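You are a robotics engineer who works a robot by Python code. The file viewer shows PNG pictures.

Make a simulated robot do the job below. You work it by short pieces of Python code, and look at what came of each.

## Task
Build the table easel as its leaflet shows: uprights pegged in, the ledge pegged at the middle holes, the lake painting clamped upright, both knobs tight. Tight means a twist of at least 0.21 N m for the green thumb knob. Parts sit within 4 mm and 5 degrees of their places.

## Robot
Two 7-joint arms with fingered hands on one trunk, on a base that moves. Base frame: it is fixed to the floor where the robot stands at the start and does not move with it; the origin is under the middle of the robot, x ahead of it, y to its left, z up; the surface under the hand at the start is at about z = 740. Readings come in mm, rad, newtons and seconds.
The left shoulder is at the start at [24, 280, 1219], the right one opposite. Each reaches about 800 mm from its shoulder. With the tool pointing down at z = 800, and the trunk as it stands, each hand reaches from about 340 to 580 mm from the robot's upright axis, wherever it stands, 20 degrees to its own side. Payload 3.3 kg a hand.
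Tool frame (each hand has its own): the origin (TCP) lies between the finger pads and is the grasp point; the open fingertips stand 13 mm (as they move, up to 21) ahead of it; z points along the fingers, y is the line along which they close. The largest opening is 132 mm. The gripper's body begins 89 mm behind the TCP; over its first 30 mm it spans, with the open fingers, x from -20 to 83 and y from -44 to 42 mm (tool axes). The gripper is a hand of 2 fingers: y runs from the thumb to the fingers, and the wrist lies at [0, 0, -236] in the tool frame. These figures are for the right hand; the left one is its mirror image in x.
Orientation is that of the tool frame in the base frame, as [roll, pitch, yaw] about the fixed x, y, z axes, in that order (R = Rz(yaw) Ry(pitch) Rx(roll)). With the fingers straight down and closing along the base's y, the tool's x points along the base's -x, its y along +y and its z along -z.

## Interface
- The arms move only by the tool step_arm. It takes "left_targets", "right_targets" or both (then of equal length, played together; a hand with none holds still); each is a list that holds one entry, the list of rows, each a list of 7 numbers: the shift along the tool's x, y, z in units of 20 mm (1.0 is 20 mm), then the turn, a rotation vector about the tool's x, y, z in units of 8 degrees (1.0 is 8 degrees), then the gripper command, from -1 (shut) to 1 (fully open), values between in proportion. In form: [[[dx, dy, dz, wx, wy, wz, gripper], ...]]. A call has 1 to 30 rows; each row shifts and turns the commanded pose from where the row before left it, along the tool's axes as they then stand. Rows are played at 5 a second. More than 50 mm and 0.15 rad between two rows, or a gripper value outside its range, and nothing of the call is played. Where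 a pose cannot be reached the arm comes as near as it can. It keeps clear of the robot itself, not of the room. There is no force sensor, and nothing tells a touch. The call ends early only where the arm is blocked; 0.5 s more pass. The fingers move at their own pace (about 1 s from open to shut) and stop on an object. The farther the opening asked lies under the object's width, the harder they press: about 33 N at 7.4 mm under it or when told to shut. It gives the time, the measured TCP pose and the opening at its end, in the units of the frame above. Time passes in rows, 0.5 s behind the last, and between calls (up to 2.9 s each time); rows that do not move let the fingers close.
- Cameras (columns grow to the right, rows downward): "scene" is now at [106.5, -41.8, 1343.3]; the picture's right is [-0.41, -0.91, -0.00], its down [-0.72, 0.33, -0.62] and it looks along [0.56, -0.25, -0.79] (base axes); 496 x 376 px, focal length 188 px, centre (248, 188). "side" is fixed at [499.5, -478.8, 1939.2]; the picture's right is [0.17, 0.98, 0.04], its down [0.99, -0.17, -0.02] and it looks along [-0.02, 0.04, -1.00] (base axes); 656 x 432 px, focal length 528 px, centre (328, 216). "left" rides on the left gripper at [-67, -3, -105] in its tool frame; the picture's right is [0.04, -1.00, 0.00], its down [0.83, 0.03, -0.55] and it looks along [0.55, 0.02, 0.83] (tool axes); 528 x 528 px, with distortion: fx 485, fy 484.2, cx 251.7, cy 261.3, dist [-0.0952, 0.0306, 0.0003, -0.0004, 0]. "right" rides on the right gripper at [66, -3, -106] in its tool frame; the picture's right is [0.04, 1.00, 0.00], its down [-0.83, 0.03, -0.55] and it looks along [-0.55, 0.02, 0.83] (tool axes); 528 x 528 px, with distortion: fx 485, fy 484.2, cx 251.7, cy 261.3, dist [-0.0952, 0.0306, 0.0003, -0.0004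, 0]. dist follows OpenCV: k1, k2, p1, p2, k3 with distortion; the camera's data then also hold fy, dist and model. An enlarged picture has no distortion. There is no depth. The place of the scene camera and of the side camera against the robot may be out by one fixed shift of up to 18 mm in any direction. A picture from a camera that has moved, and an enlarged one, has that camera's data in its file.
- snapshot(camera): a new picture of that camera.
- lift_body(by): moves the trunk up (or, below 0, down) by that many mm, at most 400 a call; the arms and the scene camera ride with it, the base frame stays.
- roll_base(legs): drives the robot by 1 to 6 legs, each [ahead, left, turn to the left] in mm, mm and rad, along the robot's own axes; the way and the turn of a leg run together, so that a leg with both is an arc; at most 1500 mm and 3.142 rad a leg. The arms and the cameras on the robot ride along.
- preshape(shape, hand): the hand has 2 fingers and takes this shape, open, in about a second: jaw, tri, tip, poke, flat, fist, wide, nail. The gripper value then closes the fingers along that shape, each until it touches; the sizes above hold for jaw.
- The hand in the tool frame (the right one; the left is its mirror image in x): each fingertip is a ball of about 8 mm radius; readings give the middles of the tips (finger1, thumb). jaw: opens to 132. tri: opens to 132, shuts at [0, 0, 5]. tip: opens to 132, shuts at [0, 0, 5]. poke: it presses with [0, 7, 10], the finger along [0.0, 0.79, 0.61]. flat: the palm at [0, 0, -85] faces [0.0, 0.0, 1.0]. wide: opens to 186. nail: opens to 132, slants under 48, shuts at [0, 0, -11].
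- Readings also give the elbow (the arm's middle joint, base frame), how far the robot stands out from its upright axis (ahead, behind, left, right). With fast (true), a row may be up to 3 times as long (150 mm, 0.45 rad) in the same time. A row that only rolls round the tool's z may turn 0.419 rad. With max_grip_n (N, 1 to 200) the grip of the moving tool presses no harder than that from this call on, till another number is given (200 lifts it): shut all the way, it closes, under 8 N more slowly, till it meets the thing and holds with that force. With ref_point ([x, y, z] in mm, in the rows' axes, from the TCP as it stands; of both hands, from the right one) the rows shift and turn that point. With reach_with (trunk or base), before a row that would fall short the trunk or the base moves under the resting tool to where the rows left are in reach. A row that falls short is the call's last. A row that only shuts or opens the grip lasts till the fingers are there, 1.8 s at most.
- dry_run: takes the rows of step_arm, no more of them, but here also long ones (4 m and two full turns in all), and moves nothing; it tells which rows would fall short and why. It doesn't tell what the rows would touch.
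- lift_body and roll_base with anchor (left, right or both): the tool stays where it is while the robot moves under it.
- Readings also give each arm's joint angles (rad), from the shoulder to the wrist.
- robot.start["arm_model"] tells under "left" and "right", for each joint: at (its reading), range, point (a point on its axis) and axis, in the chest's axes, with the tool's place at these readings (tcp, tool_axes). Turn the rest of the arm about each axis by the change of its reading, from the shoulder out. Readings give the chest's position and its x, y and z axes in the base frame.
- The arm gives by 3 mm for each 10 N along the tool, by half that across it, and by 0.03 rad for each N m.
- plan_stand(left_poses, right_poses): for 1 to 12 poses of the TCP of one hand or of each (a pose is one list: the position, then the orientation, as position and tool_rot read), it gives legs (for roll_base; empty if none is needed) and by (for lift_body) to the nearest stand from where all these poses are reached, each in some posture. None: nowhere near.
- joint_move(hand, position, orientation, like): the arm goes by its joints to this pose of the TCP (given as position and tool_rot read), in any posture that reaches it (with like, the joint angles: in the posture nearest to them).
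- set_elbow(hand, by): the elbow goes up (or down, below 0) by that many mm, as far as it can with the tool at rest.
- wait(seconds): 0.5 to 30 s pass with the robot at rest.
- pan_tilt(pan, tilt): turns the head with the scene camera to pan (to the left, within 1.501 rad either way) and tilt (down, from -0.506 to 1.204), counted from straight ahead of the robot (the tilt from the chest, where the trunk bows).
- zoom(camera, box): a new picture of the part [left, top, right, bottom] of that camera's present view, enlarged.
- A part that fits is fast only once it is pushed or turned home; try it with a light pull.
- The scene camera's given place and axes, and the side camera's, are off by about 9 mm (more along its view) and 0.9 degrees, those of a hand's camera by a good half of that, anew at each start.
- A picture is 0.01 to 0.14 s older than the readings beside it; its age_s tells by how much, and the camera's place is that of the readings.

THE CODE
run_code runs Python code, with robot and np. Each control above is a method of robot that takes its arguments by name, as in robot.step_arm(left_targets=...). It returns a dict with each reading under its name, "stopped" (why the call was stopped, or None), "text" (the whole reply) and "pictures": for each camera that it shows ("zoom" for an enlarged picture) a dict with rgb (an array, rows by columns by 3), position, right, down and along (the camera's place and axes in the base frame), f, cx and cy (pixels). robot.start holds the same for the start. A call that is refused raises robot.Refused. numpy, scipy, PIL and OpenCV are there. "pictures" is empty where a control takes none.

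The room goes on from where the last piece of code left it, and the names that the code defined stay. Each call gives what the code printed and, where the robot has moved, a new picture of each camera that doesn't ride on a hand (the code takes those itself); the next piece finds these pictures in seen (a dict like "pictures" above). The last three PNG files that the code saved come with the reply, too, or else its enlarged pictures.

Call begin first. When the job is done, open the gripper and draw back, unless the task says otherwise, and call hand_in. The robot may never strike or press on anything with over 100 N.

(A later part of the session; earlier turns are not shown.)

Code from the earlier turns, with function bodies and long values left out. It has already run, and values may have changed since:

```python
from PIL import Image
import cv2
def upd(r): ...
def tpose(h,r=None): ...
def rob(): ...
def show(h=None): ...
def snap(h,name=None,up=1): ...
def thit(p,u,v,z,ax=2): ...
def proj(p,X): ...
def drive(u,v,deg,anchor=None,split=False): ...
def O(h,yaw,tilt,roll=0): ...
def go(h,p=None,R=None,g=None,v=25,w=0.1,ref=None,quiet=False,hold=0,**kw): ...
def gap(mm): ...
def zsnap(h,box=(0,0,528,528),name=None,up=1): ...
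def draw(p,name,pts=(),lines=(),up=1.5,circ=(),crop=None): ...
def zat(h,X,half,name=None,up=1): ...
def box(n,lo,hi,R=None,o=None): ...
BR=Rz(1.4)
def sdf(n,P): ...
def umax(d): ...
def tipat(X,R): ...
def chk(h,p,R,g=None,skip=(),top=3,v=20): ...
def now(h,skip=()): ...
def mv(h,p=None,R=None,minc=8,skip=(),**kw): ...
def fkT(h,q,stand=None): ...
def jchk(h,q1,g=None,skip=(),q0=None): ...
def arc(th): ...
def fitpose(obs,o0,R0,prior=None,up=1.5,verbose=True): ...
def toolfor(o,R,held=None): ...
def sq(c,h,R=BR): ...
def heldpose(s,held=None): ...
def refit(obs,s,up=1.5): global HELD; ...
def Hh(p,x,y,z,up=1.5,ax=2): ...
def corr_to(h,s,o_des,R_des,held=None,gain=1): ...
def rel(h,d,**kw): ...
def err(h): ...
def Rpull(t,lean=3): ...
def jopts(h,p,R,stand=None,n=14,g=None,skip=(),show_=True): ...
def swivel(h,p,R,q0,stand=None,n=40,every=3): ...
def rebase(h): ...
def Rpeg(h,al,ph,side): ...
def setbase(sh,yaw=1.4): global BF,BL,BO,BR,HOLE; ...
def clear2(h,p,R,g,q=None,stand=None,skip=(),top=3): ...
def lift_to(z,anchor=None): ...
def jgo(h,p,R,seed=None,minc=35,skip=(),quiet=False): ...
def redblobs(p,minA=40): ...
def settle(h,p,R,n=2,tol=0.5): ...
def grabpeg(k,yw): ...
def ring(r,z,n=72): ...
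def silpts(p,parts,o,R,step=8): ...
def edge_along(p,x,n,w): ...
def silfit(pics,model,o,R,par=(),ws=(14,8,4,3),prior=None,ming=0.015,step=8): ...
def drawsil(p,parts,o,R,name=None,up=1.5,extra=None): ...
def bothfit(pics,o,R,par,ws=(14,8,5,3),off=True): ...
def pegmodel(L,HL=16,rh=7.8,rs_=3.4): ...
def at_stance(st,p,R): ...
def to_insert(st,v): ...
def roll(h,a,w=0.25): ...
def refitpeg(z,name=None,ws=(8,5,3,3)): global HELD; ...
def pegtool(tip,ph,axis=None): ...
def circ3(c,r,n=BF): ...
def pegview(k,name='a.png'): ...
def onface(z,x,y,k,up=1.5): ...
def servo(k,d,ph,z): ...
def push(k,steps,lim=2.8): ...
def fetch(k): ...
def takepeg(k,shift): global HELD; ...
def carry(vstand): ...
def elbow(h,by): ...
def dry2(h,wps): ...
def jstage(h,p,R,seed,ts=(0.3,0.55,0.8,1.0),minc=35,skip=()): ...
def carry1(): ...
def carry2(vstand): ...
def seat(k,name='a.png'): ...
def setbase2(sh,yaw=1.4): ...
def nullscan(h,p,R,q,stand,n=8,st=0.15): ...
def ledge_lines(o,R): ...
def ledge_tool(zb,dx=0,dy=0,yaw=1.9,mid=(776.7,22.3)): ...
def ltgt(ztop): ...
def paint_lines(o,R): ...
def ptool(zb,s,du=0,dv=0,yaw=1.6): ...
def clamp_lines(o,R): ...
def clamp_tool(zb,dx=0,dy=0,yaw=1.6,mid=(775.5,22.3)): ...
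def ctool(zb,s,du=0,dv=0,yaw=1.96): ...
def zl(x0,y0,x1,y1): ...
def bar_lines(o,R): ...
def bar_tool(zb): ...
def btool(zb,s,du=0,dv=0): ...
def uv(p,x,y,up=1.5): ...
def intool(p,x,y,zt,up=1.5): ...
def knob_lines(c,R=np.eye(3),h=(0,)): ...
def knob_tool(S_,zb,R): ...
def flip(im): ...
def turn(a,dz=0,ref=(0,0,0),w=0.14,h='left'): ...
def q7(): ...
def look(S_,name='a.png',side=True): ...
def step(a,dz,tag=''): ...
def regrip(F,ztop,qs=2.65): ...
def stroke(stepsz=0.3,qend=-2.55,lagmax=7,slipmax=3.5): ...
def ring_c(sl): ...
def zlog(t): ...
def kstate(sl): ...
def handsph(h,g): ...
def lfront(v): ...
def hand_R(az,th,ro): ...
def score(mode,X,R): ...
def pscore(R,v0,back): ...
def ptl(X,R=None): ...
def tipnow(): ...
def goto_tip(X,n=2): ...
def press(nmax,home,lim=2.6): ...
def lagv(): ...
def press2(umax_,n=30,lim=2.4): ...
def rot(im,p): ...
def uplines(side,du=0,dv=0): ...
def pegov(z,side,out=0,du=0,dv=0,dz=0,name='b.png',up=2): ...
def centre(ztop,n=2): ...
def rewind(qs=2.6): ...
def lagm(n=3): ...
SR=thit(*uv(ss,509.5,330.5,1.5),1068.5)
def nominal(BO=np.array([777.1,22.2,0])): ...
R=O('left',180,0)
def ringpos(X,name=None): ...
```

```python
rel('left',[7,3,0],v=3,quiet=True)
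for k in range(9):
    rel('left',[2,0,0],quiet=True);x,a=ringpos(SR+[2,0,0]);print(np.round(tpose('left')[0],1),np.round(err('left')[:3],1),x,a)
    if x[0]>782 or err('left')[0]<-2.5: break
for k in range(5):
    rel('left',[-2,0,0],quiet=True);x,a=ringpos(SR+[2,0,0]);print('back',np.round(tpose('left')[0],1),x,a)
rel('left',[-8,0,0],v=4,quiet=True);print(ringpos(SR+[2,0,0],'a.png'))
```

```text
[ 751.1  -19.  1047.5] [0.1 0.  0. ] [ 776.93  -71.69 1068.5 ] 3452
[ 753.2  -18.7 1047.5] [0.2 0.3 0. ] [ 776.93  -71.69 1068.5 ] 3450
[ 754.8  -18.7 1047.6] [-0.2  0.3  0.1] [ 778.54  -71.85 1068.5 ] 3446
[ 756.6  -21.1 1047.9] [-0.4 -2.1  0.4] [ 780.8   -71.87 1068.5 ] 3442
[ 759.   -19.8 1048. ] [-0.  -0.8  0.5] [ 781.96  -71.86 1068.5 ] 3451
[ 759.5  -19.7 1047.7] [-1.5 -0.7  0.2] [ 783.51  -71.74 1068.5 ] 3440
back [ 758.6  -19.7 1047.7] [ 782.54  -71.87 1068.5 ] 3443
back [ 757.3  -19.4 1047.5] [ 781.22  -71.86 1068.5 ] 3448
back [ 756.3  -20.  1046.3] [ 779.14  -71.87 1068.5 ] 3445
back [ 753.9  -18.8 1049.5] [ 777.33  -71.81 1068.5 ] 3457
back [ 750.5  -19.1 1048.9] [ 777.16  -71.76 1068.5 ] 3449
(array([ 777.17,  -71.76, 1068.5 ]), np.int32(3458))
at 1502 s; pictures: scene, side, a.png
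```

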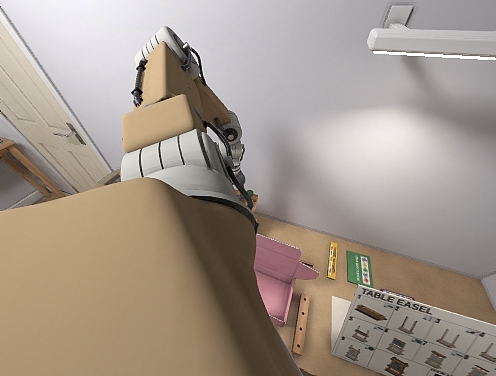

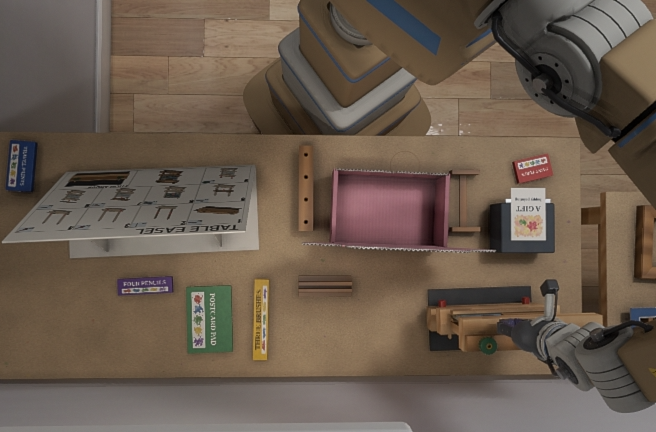

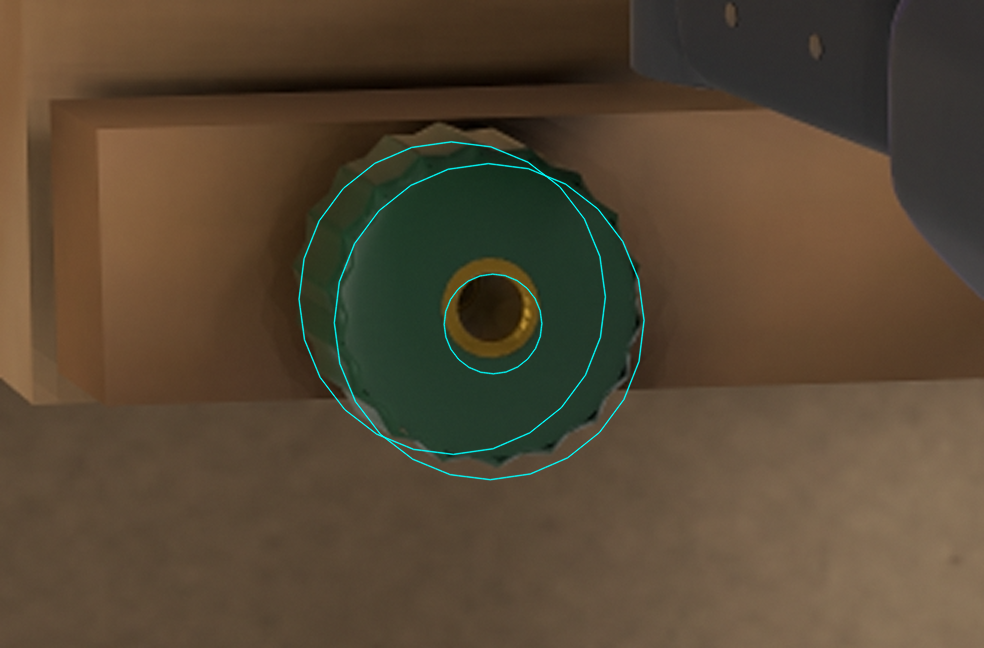

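```python
mv('left',[738,-20,1110],R,v=15,minc=4)
mv('left',[740,-120,1165],R)
drive(172,-205,-42);drive(174,-133,-29)
rebase('left');rebase('right');print(rob(),now('left'),now('right'))
mv('left',*ptl([640,170,1200]),g=gap(60))
lift_to(1250);rebase('left');rebase('right');print(now('left'),now('right'))
mv('left',*ptl([675,130,900]),v=20)
mv('left',*ptl([694,140,832]),v=12)
s=snap('left','a.png',1.5)
z=zat('left',[757,117,830],60)
print(pegov(z,'L',dz=-1.5))
z=zat('left',[757,-73,830],44)
print(pegov(z,'R',dz=-1.5,name='c.png'))
```

```text
left [ 738.59  -18.62 1110.6 ] z [0.0, 0.0, -1.0] y [0.0, -1.0, -0.0] gap 0.0  err [0.59 1.38 0.6 ] rot(mrad) [ 3.59 -1.    0.68] 
   q [0.26, 2.03, -1.16, 1.95, -0.62, 0.13, 1.05] elb [ 624.     53.36 1571.9 ]
robot [ 174.21 -276.02  -53.36] chest z 1468.1 t 1503.4 stopped None
   path [(14, 'bar', 'tip'), (16, 'knobR', 'finger'), (24, 'clamp', 'tip')] now [(45, 'knobR', 'tip'), (53, 'bar', 'tip'), (65, 'stR', 'tip')]
left [ 740.68 -119.64 1164.8 ] z [0.0, 0.0, -1.0] y [0.0, -1.0, -0.0] gap 0.0  err [ 0.68  0.36 -0.2 ] rot(mrad) [ 4.59 -1.    0.68] 
   q [0.15, 1.95, -0.56, 2.06, -1.04, 0.15, 1.33] elb [ 643.73   35.45 1568.4 ]
robot [ 174.21 -276.02  -53.36] chest z 1469.4 t 1504.7 stopped None
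   path [(44, 'knobR', 'tip'), (61, 'bar', 'tip'), (63, 'stR', 'tip')] now [(88, 'knobR', 'tip'), (104, 'stR', 'tip'), (105, 'bar', 'tip')]
[ 174.33 -128.35  -28.9 ] [(176, 'knobL', 'finger'), (184, 'bar', 'finger'), (185, 'clamp', 'finger')] [(316, 'lamp', 'block'), (350, 'leaflet', 'tip'), (377, 'lid', 'tip')]
left [ 637.23  173.25 1203.4 ] z [0.46, -0.79, -0.4] y [-0.26, -0.55, 0.79] gap 59.6  err [-0.31 -0.7   1.05] rot(mrad) [-0.65 -2.95 -0.04] 
   q [1.02, 2.03, -2.1, 1.92, 0.46, 0.65, 0.6] elb [ 370.8   391.47 1513.2 ]
robot [ 174.35 -128.45  -28.9 ] chest z 1469.5 t 1511.3 stopped None
   path [(165, 'knobL', 'tip'), (179, 'bar', 'tip'), (183, 'clamp', 'tip')] now [(150, 'knobL', 'tip'), (161, 'bar', 'tip'), (165, 'clamp', 'tip')]
[(96, 'clamp', 'tip'), (112, 'painting', 'tip'), (119, 'ledger', 'tip')] [(183, 'leaflet', 'tip'), (194, 'leafrib2', 'tip'), (273, 'lid', 'tip')]
left [672.03 136.22 902.6 ] z [0.46, -0.79, -0.41] y [-0.26, -0.56, 0.79] gap 59.6  err [-0.52  2.27  0.25] rot(mrad) [-0.09 -1.74  1.42] 
   q [0.85, 1.6, -2.22, 1.66, 0.87, 0.46, 0.73] elb [ 467.11  360.78 1232.4 ]
robot [ 174.35 -128.45  -28.9 ] chest z 1251.9 t 1516.7 stopped None
   path [(45, 'ledge', 'tip'), (52, 'ledger', 'tip'), (62, 'painting', 'tip')] now [(46, 'ledge', 'tip'), (53, 'ledger', 'tip'), (63, 'painting', 'tip')]
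left [690.83 146.06 832.6 ] z [0.46, -0.79, -0.4] y [-0.26, -0.55, 0.79] gap 59.6  err [-0.72  2.11 -1.75] rot(mrad) [-2.66  0.62 -1.49] 
   q [0.51, 1.28, -2.1, 1.17, 1.19, 0.42, 1.02] elb [ 494.15  322.82 1146.  ]
robot [ 174.35 -128.45  -28.9 ] chest z 1249.2 t 1518.3 stopped None
   path [(27, 'table2', 'palm'), (36, 'ledge', 'tip'), (42, 'base', 'tip')] now [(24, 'table2', 'palm'), (43, 'base', 'tip'), (45, 'gift', 'camera')]
[765.78 116.95 828.5 ]
[770.42 -72.99 828.5 ]
at 1518 s; pictures: scene, side, a.png, b.png, c.png
```

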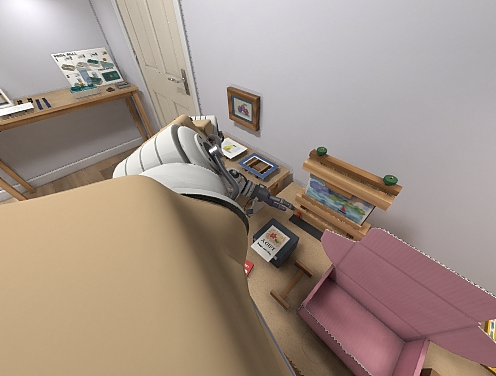

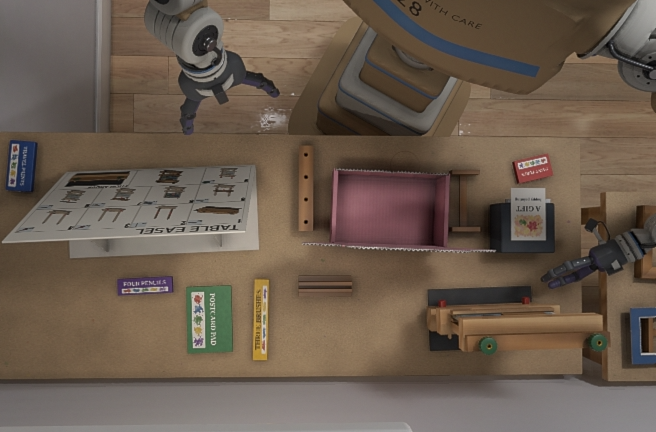

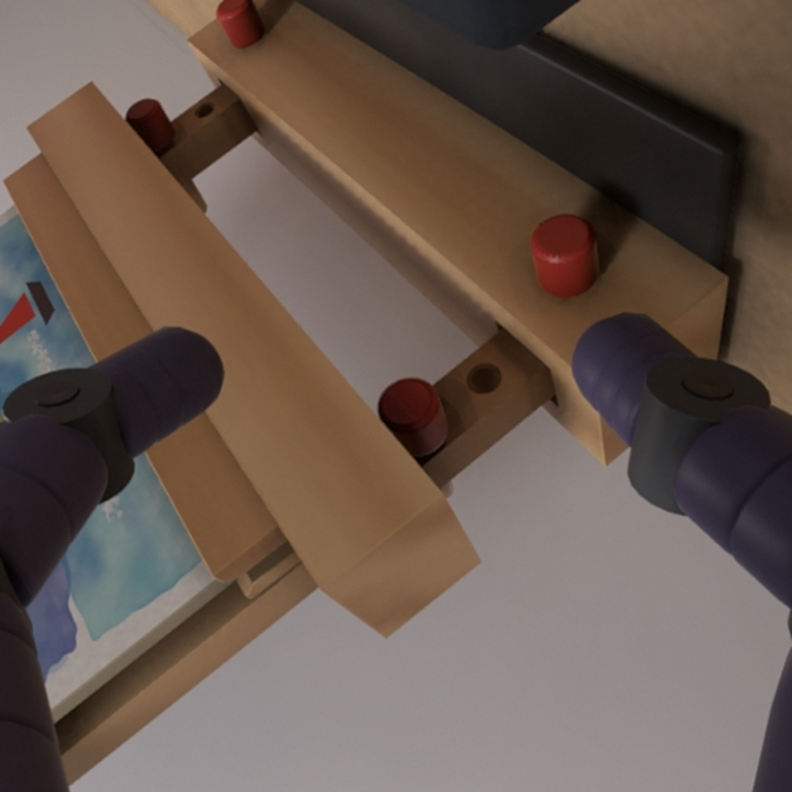

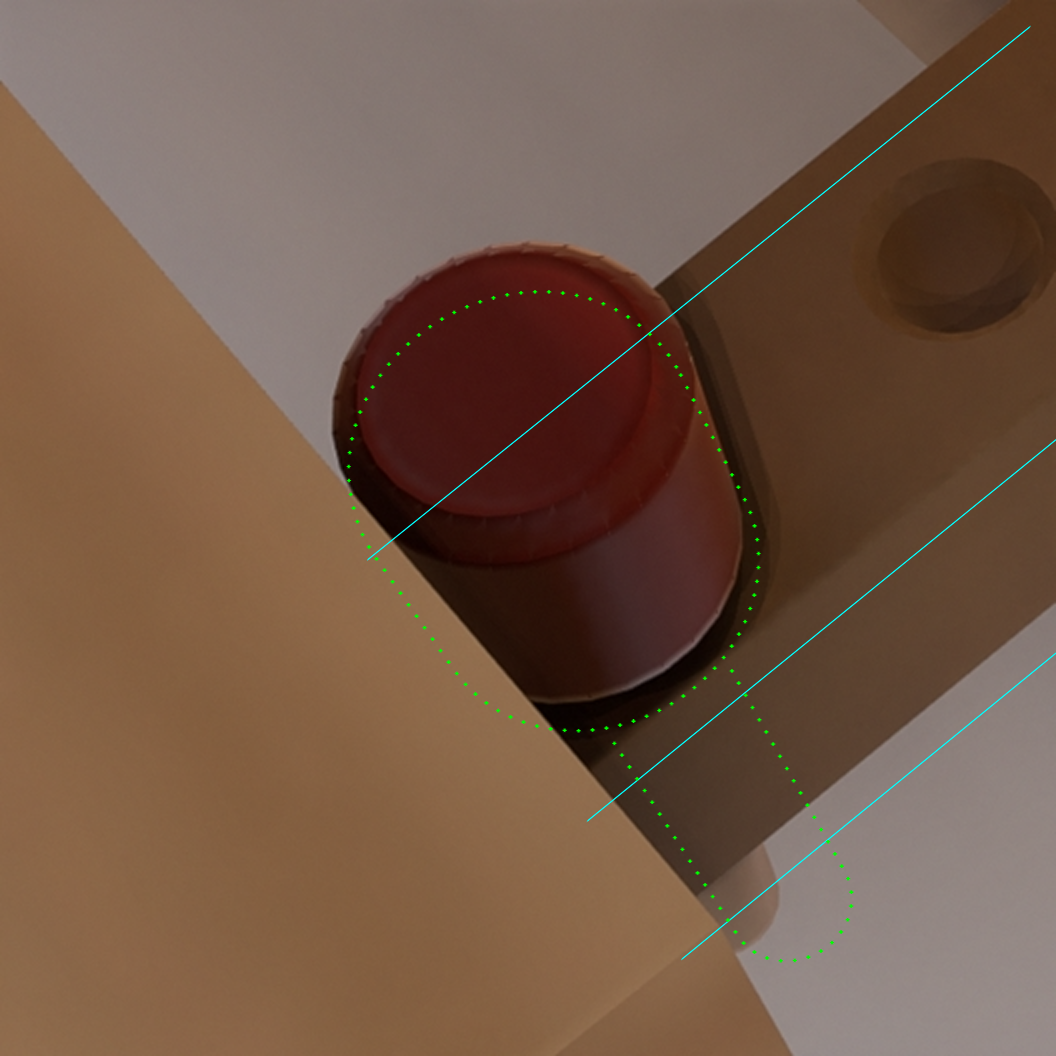

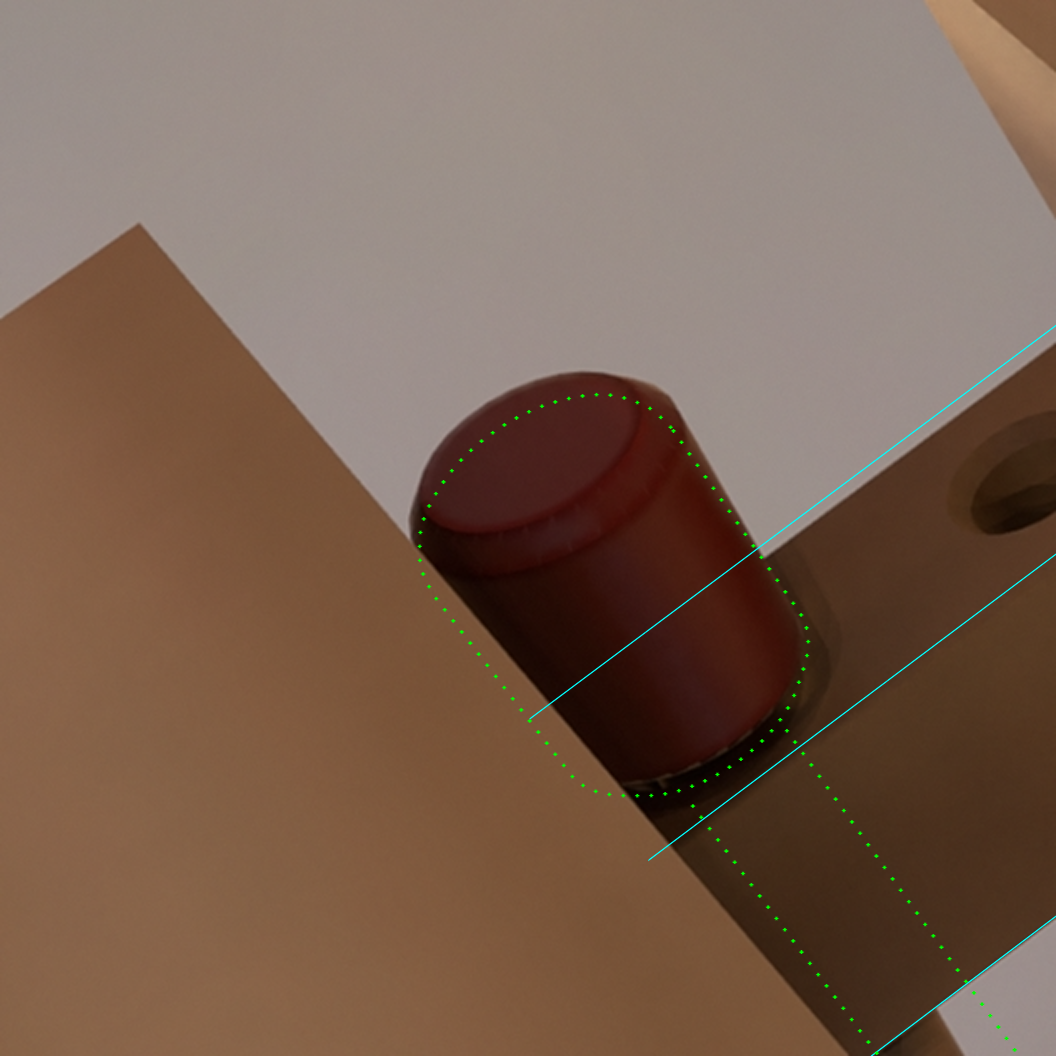

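```python
mv('left',*ptl([675,150,900]),v=15)
mv('left',*ptl([600,200,1000]),v=20,g=1.0)
go('left',hold=4,max_grip_n=200,quiet=True)
lift_to(1400);rebase('left');rebase('right')
drive(20,-133,-29);rebase('left');rebase('right');show('left');show('right');print(now('left'),now('right'))
upd(robot.wait(seconds=5))
s=snap('side');a=robot.start['pictures']['side']['rgb']
Image.fromarray(np.concatenate([a,s['rgb']],0)).resize((984,1296),Image.LANCZOS).save('a.png')
z=zsnap('side',(420,255,620,387),'b.png',1.6)
print(ringpos(np.array([777,-72,1068.5])),ringpos(np.array([772,117,1068.5])))
upd(robot.pan_tilt(pan=0.75,tilt=0.65))
z=zat('scene',[770,20,900],50,'c.png',2)
```

```text
left [669.61 156.71 902.4 ] z [0.46, -0.79, -0.41] y [-0.26, -0.56, 0.79] gap 59.6  err [-2.93  2.76  0.05] rot(mrad) [ 1.32 -0.27  1.34] 
   q [0.68, 1.6, -2.11, 1.6, 0.95, 0.5, 0.79] elb [ 466.68  360.3  1229.6 ]
robot [ 174.35 -128.45  -28.9 ] chest z 1249.4 t 1519.7 stopped None
   path [(38, 'ledge', 'tip'), (38, 'table2', 'palm'), (51, 'ledger', 'tip')] now [(55, 'ledge', 'tip'), (67, 'gift', 'tip'), (67, 'ledger', 'tip')]
left [ 597.5   205.37 1003.  ] z [0.46, -0.79, -0.41] y [-0.26, -0.56, 0.79] gap 131.9  err [-0.05  1.42  0.65] rot(mrad) [ 1.32 -0.27  1.34] 
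   q [0.58, 2.02, -2.1, 1.9, 0.96, 0.71, 0.72] elb [ 398.58  374.54 1329.7 ]
robot [ 174.35 -128.45  -28.9 ] chest z 1249.9 t 1521.6 stopped None
   path [(65, 'ledge', 'tip'), (74, 'table2', 'finger'), (75, 'gift', 'tip')] now [(112, 'table2', 'tip'), (143, 'gift', 'tip'), (149, 'clamp', 'tip')]
left [ 437.43  204.47 1151.8 ] z [0.46, -0.79, -0.41] y [-0.26, -0.56, 0.79] gap 131.9  err [-1.47  0.19 -0.51] rot(mrad) [-0.62 -0.87 -0.22] 
   q [0.58, 2.03, -2.09, 1.9, 0.95, 0.71, 0.72] elb [ 239.32  377.74 1481.6 ]
robot [  20.59 -134.76  -28.78] chest z 1399.5 t 1526.9 stopped None
right [ 235.57 -499.55 1258.8 ] z [0.19, 0.09, -0.98] y [-0.41, 0.91, 0.0] gap 132.2  err [ 0.   -0.42  0.2 ] rot(mrad) [-0.47  0.09  0.46] 
   q [2.1, 0.7, -1.62, 2.0, -1.46, 0.41, 0.44] elb [   1.86 -634.91 1519.2 ]
robot [  20.59 -134.76  -28.78] chest z 1399.5 t 1526.9 stopped None
[(257, 'table2', 'tip'), (286, 'card', 'tip'), (287, 'gift', 'tip')] [(398, 'leaflet', 'tip'), (408, 'leafrib2', 'tip'), (423, 'wallR', 'forearm')]
(array([ 777.17,  -71.74, 1068.5 ]), np.int32(3392)) (array([ 773.1 ,  116.99, 1068.5 ]), np.int32(3298))
at 1533 s; pictures: scene, side, a.png, b.png, c.png
```

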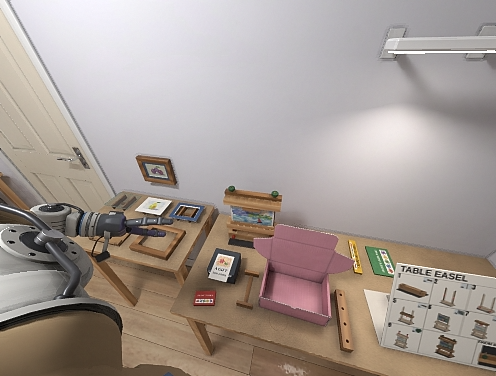

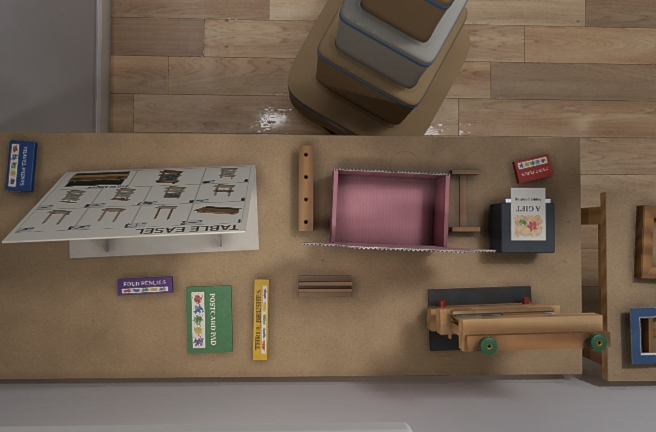

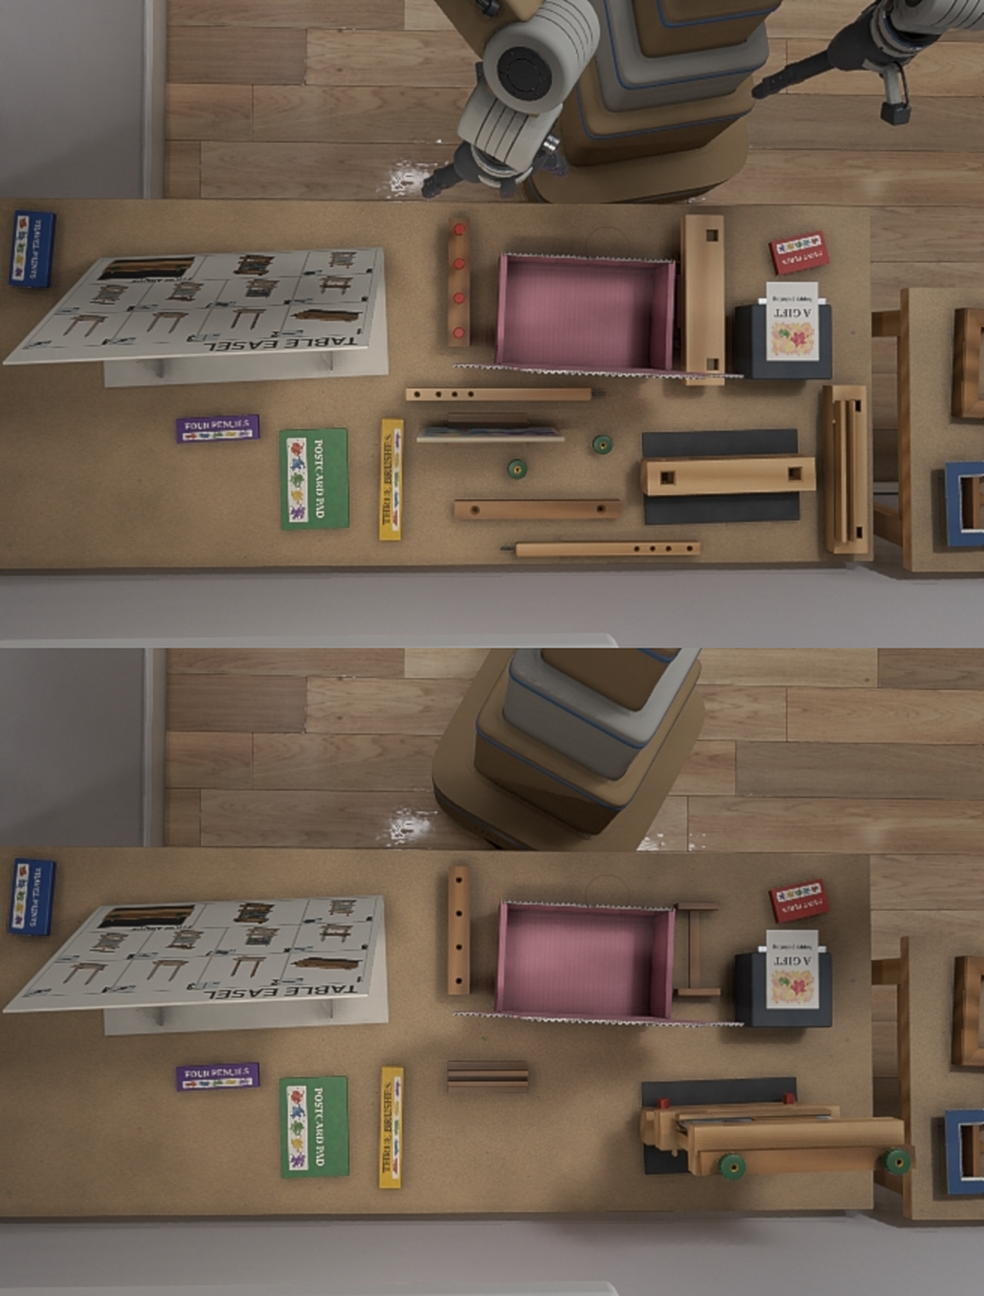

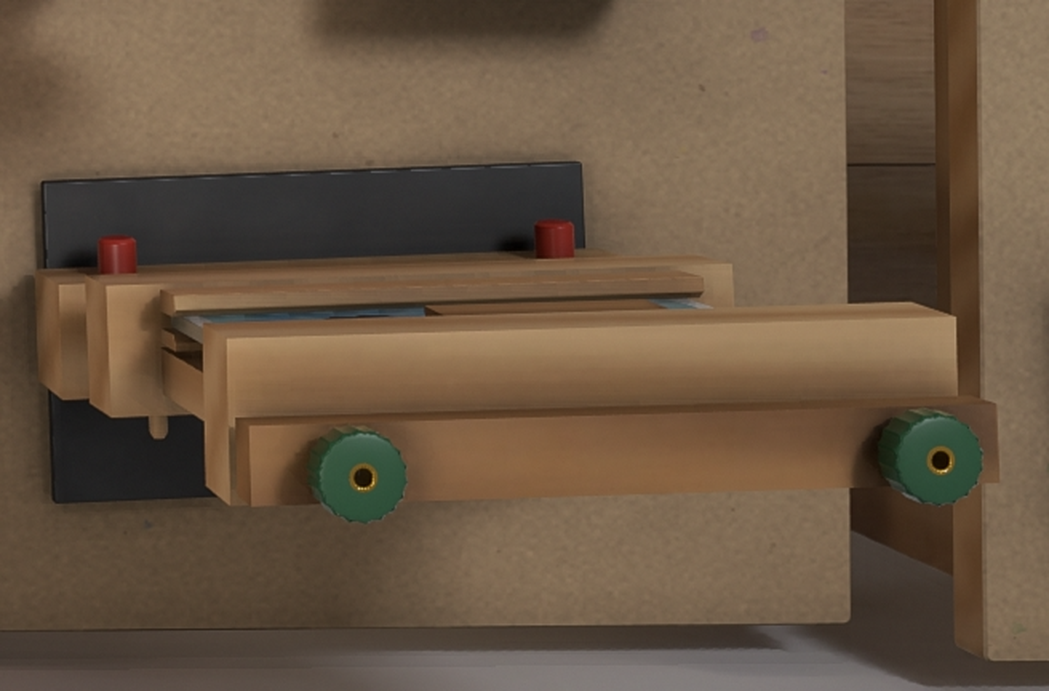

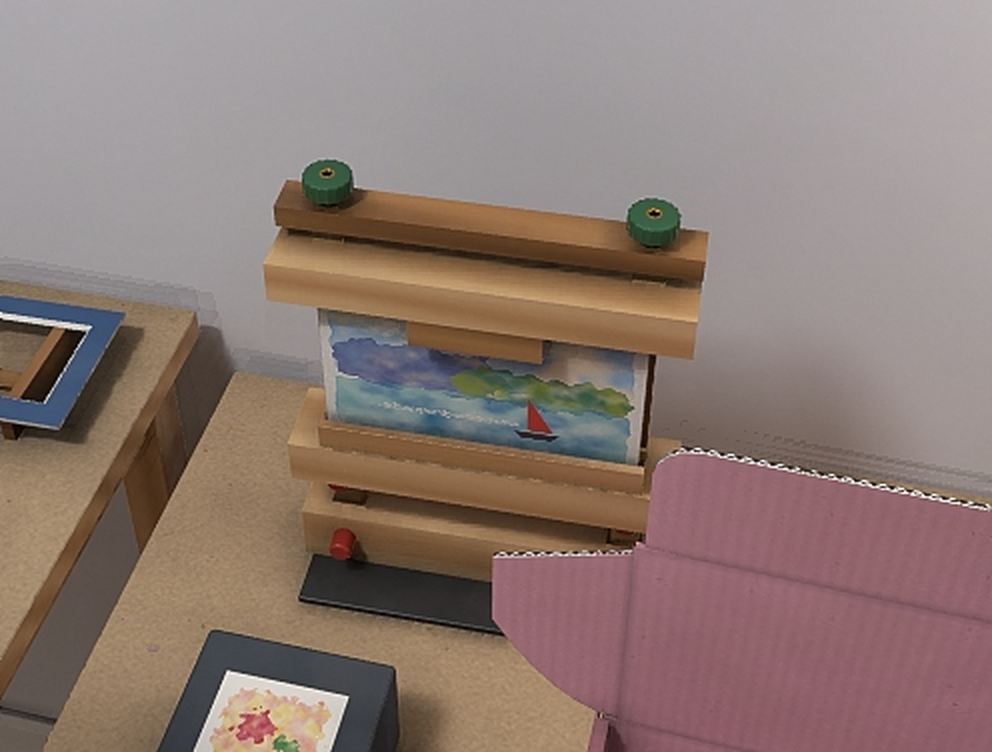

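Request:
hand_in()

```text
Handed in.
```

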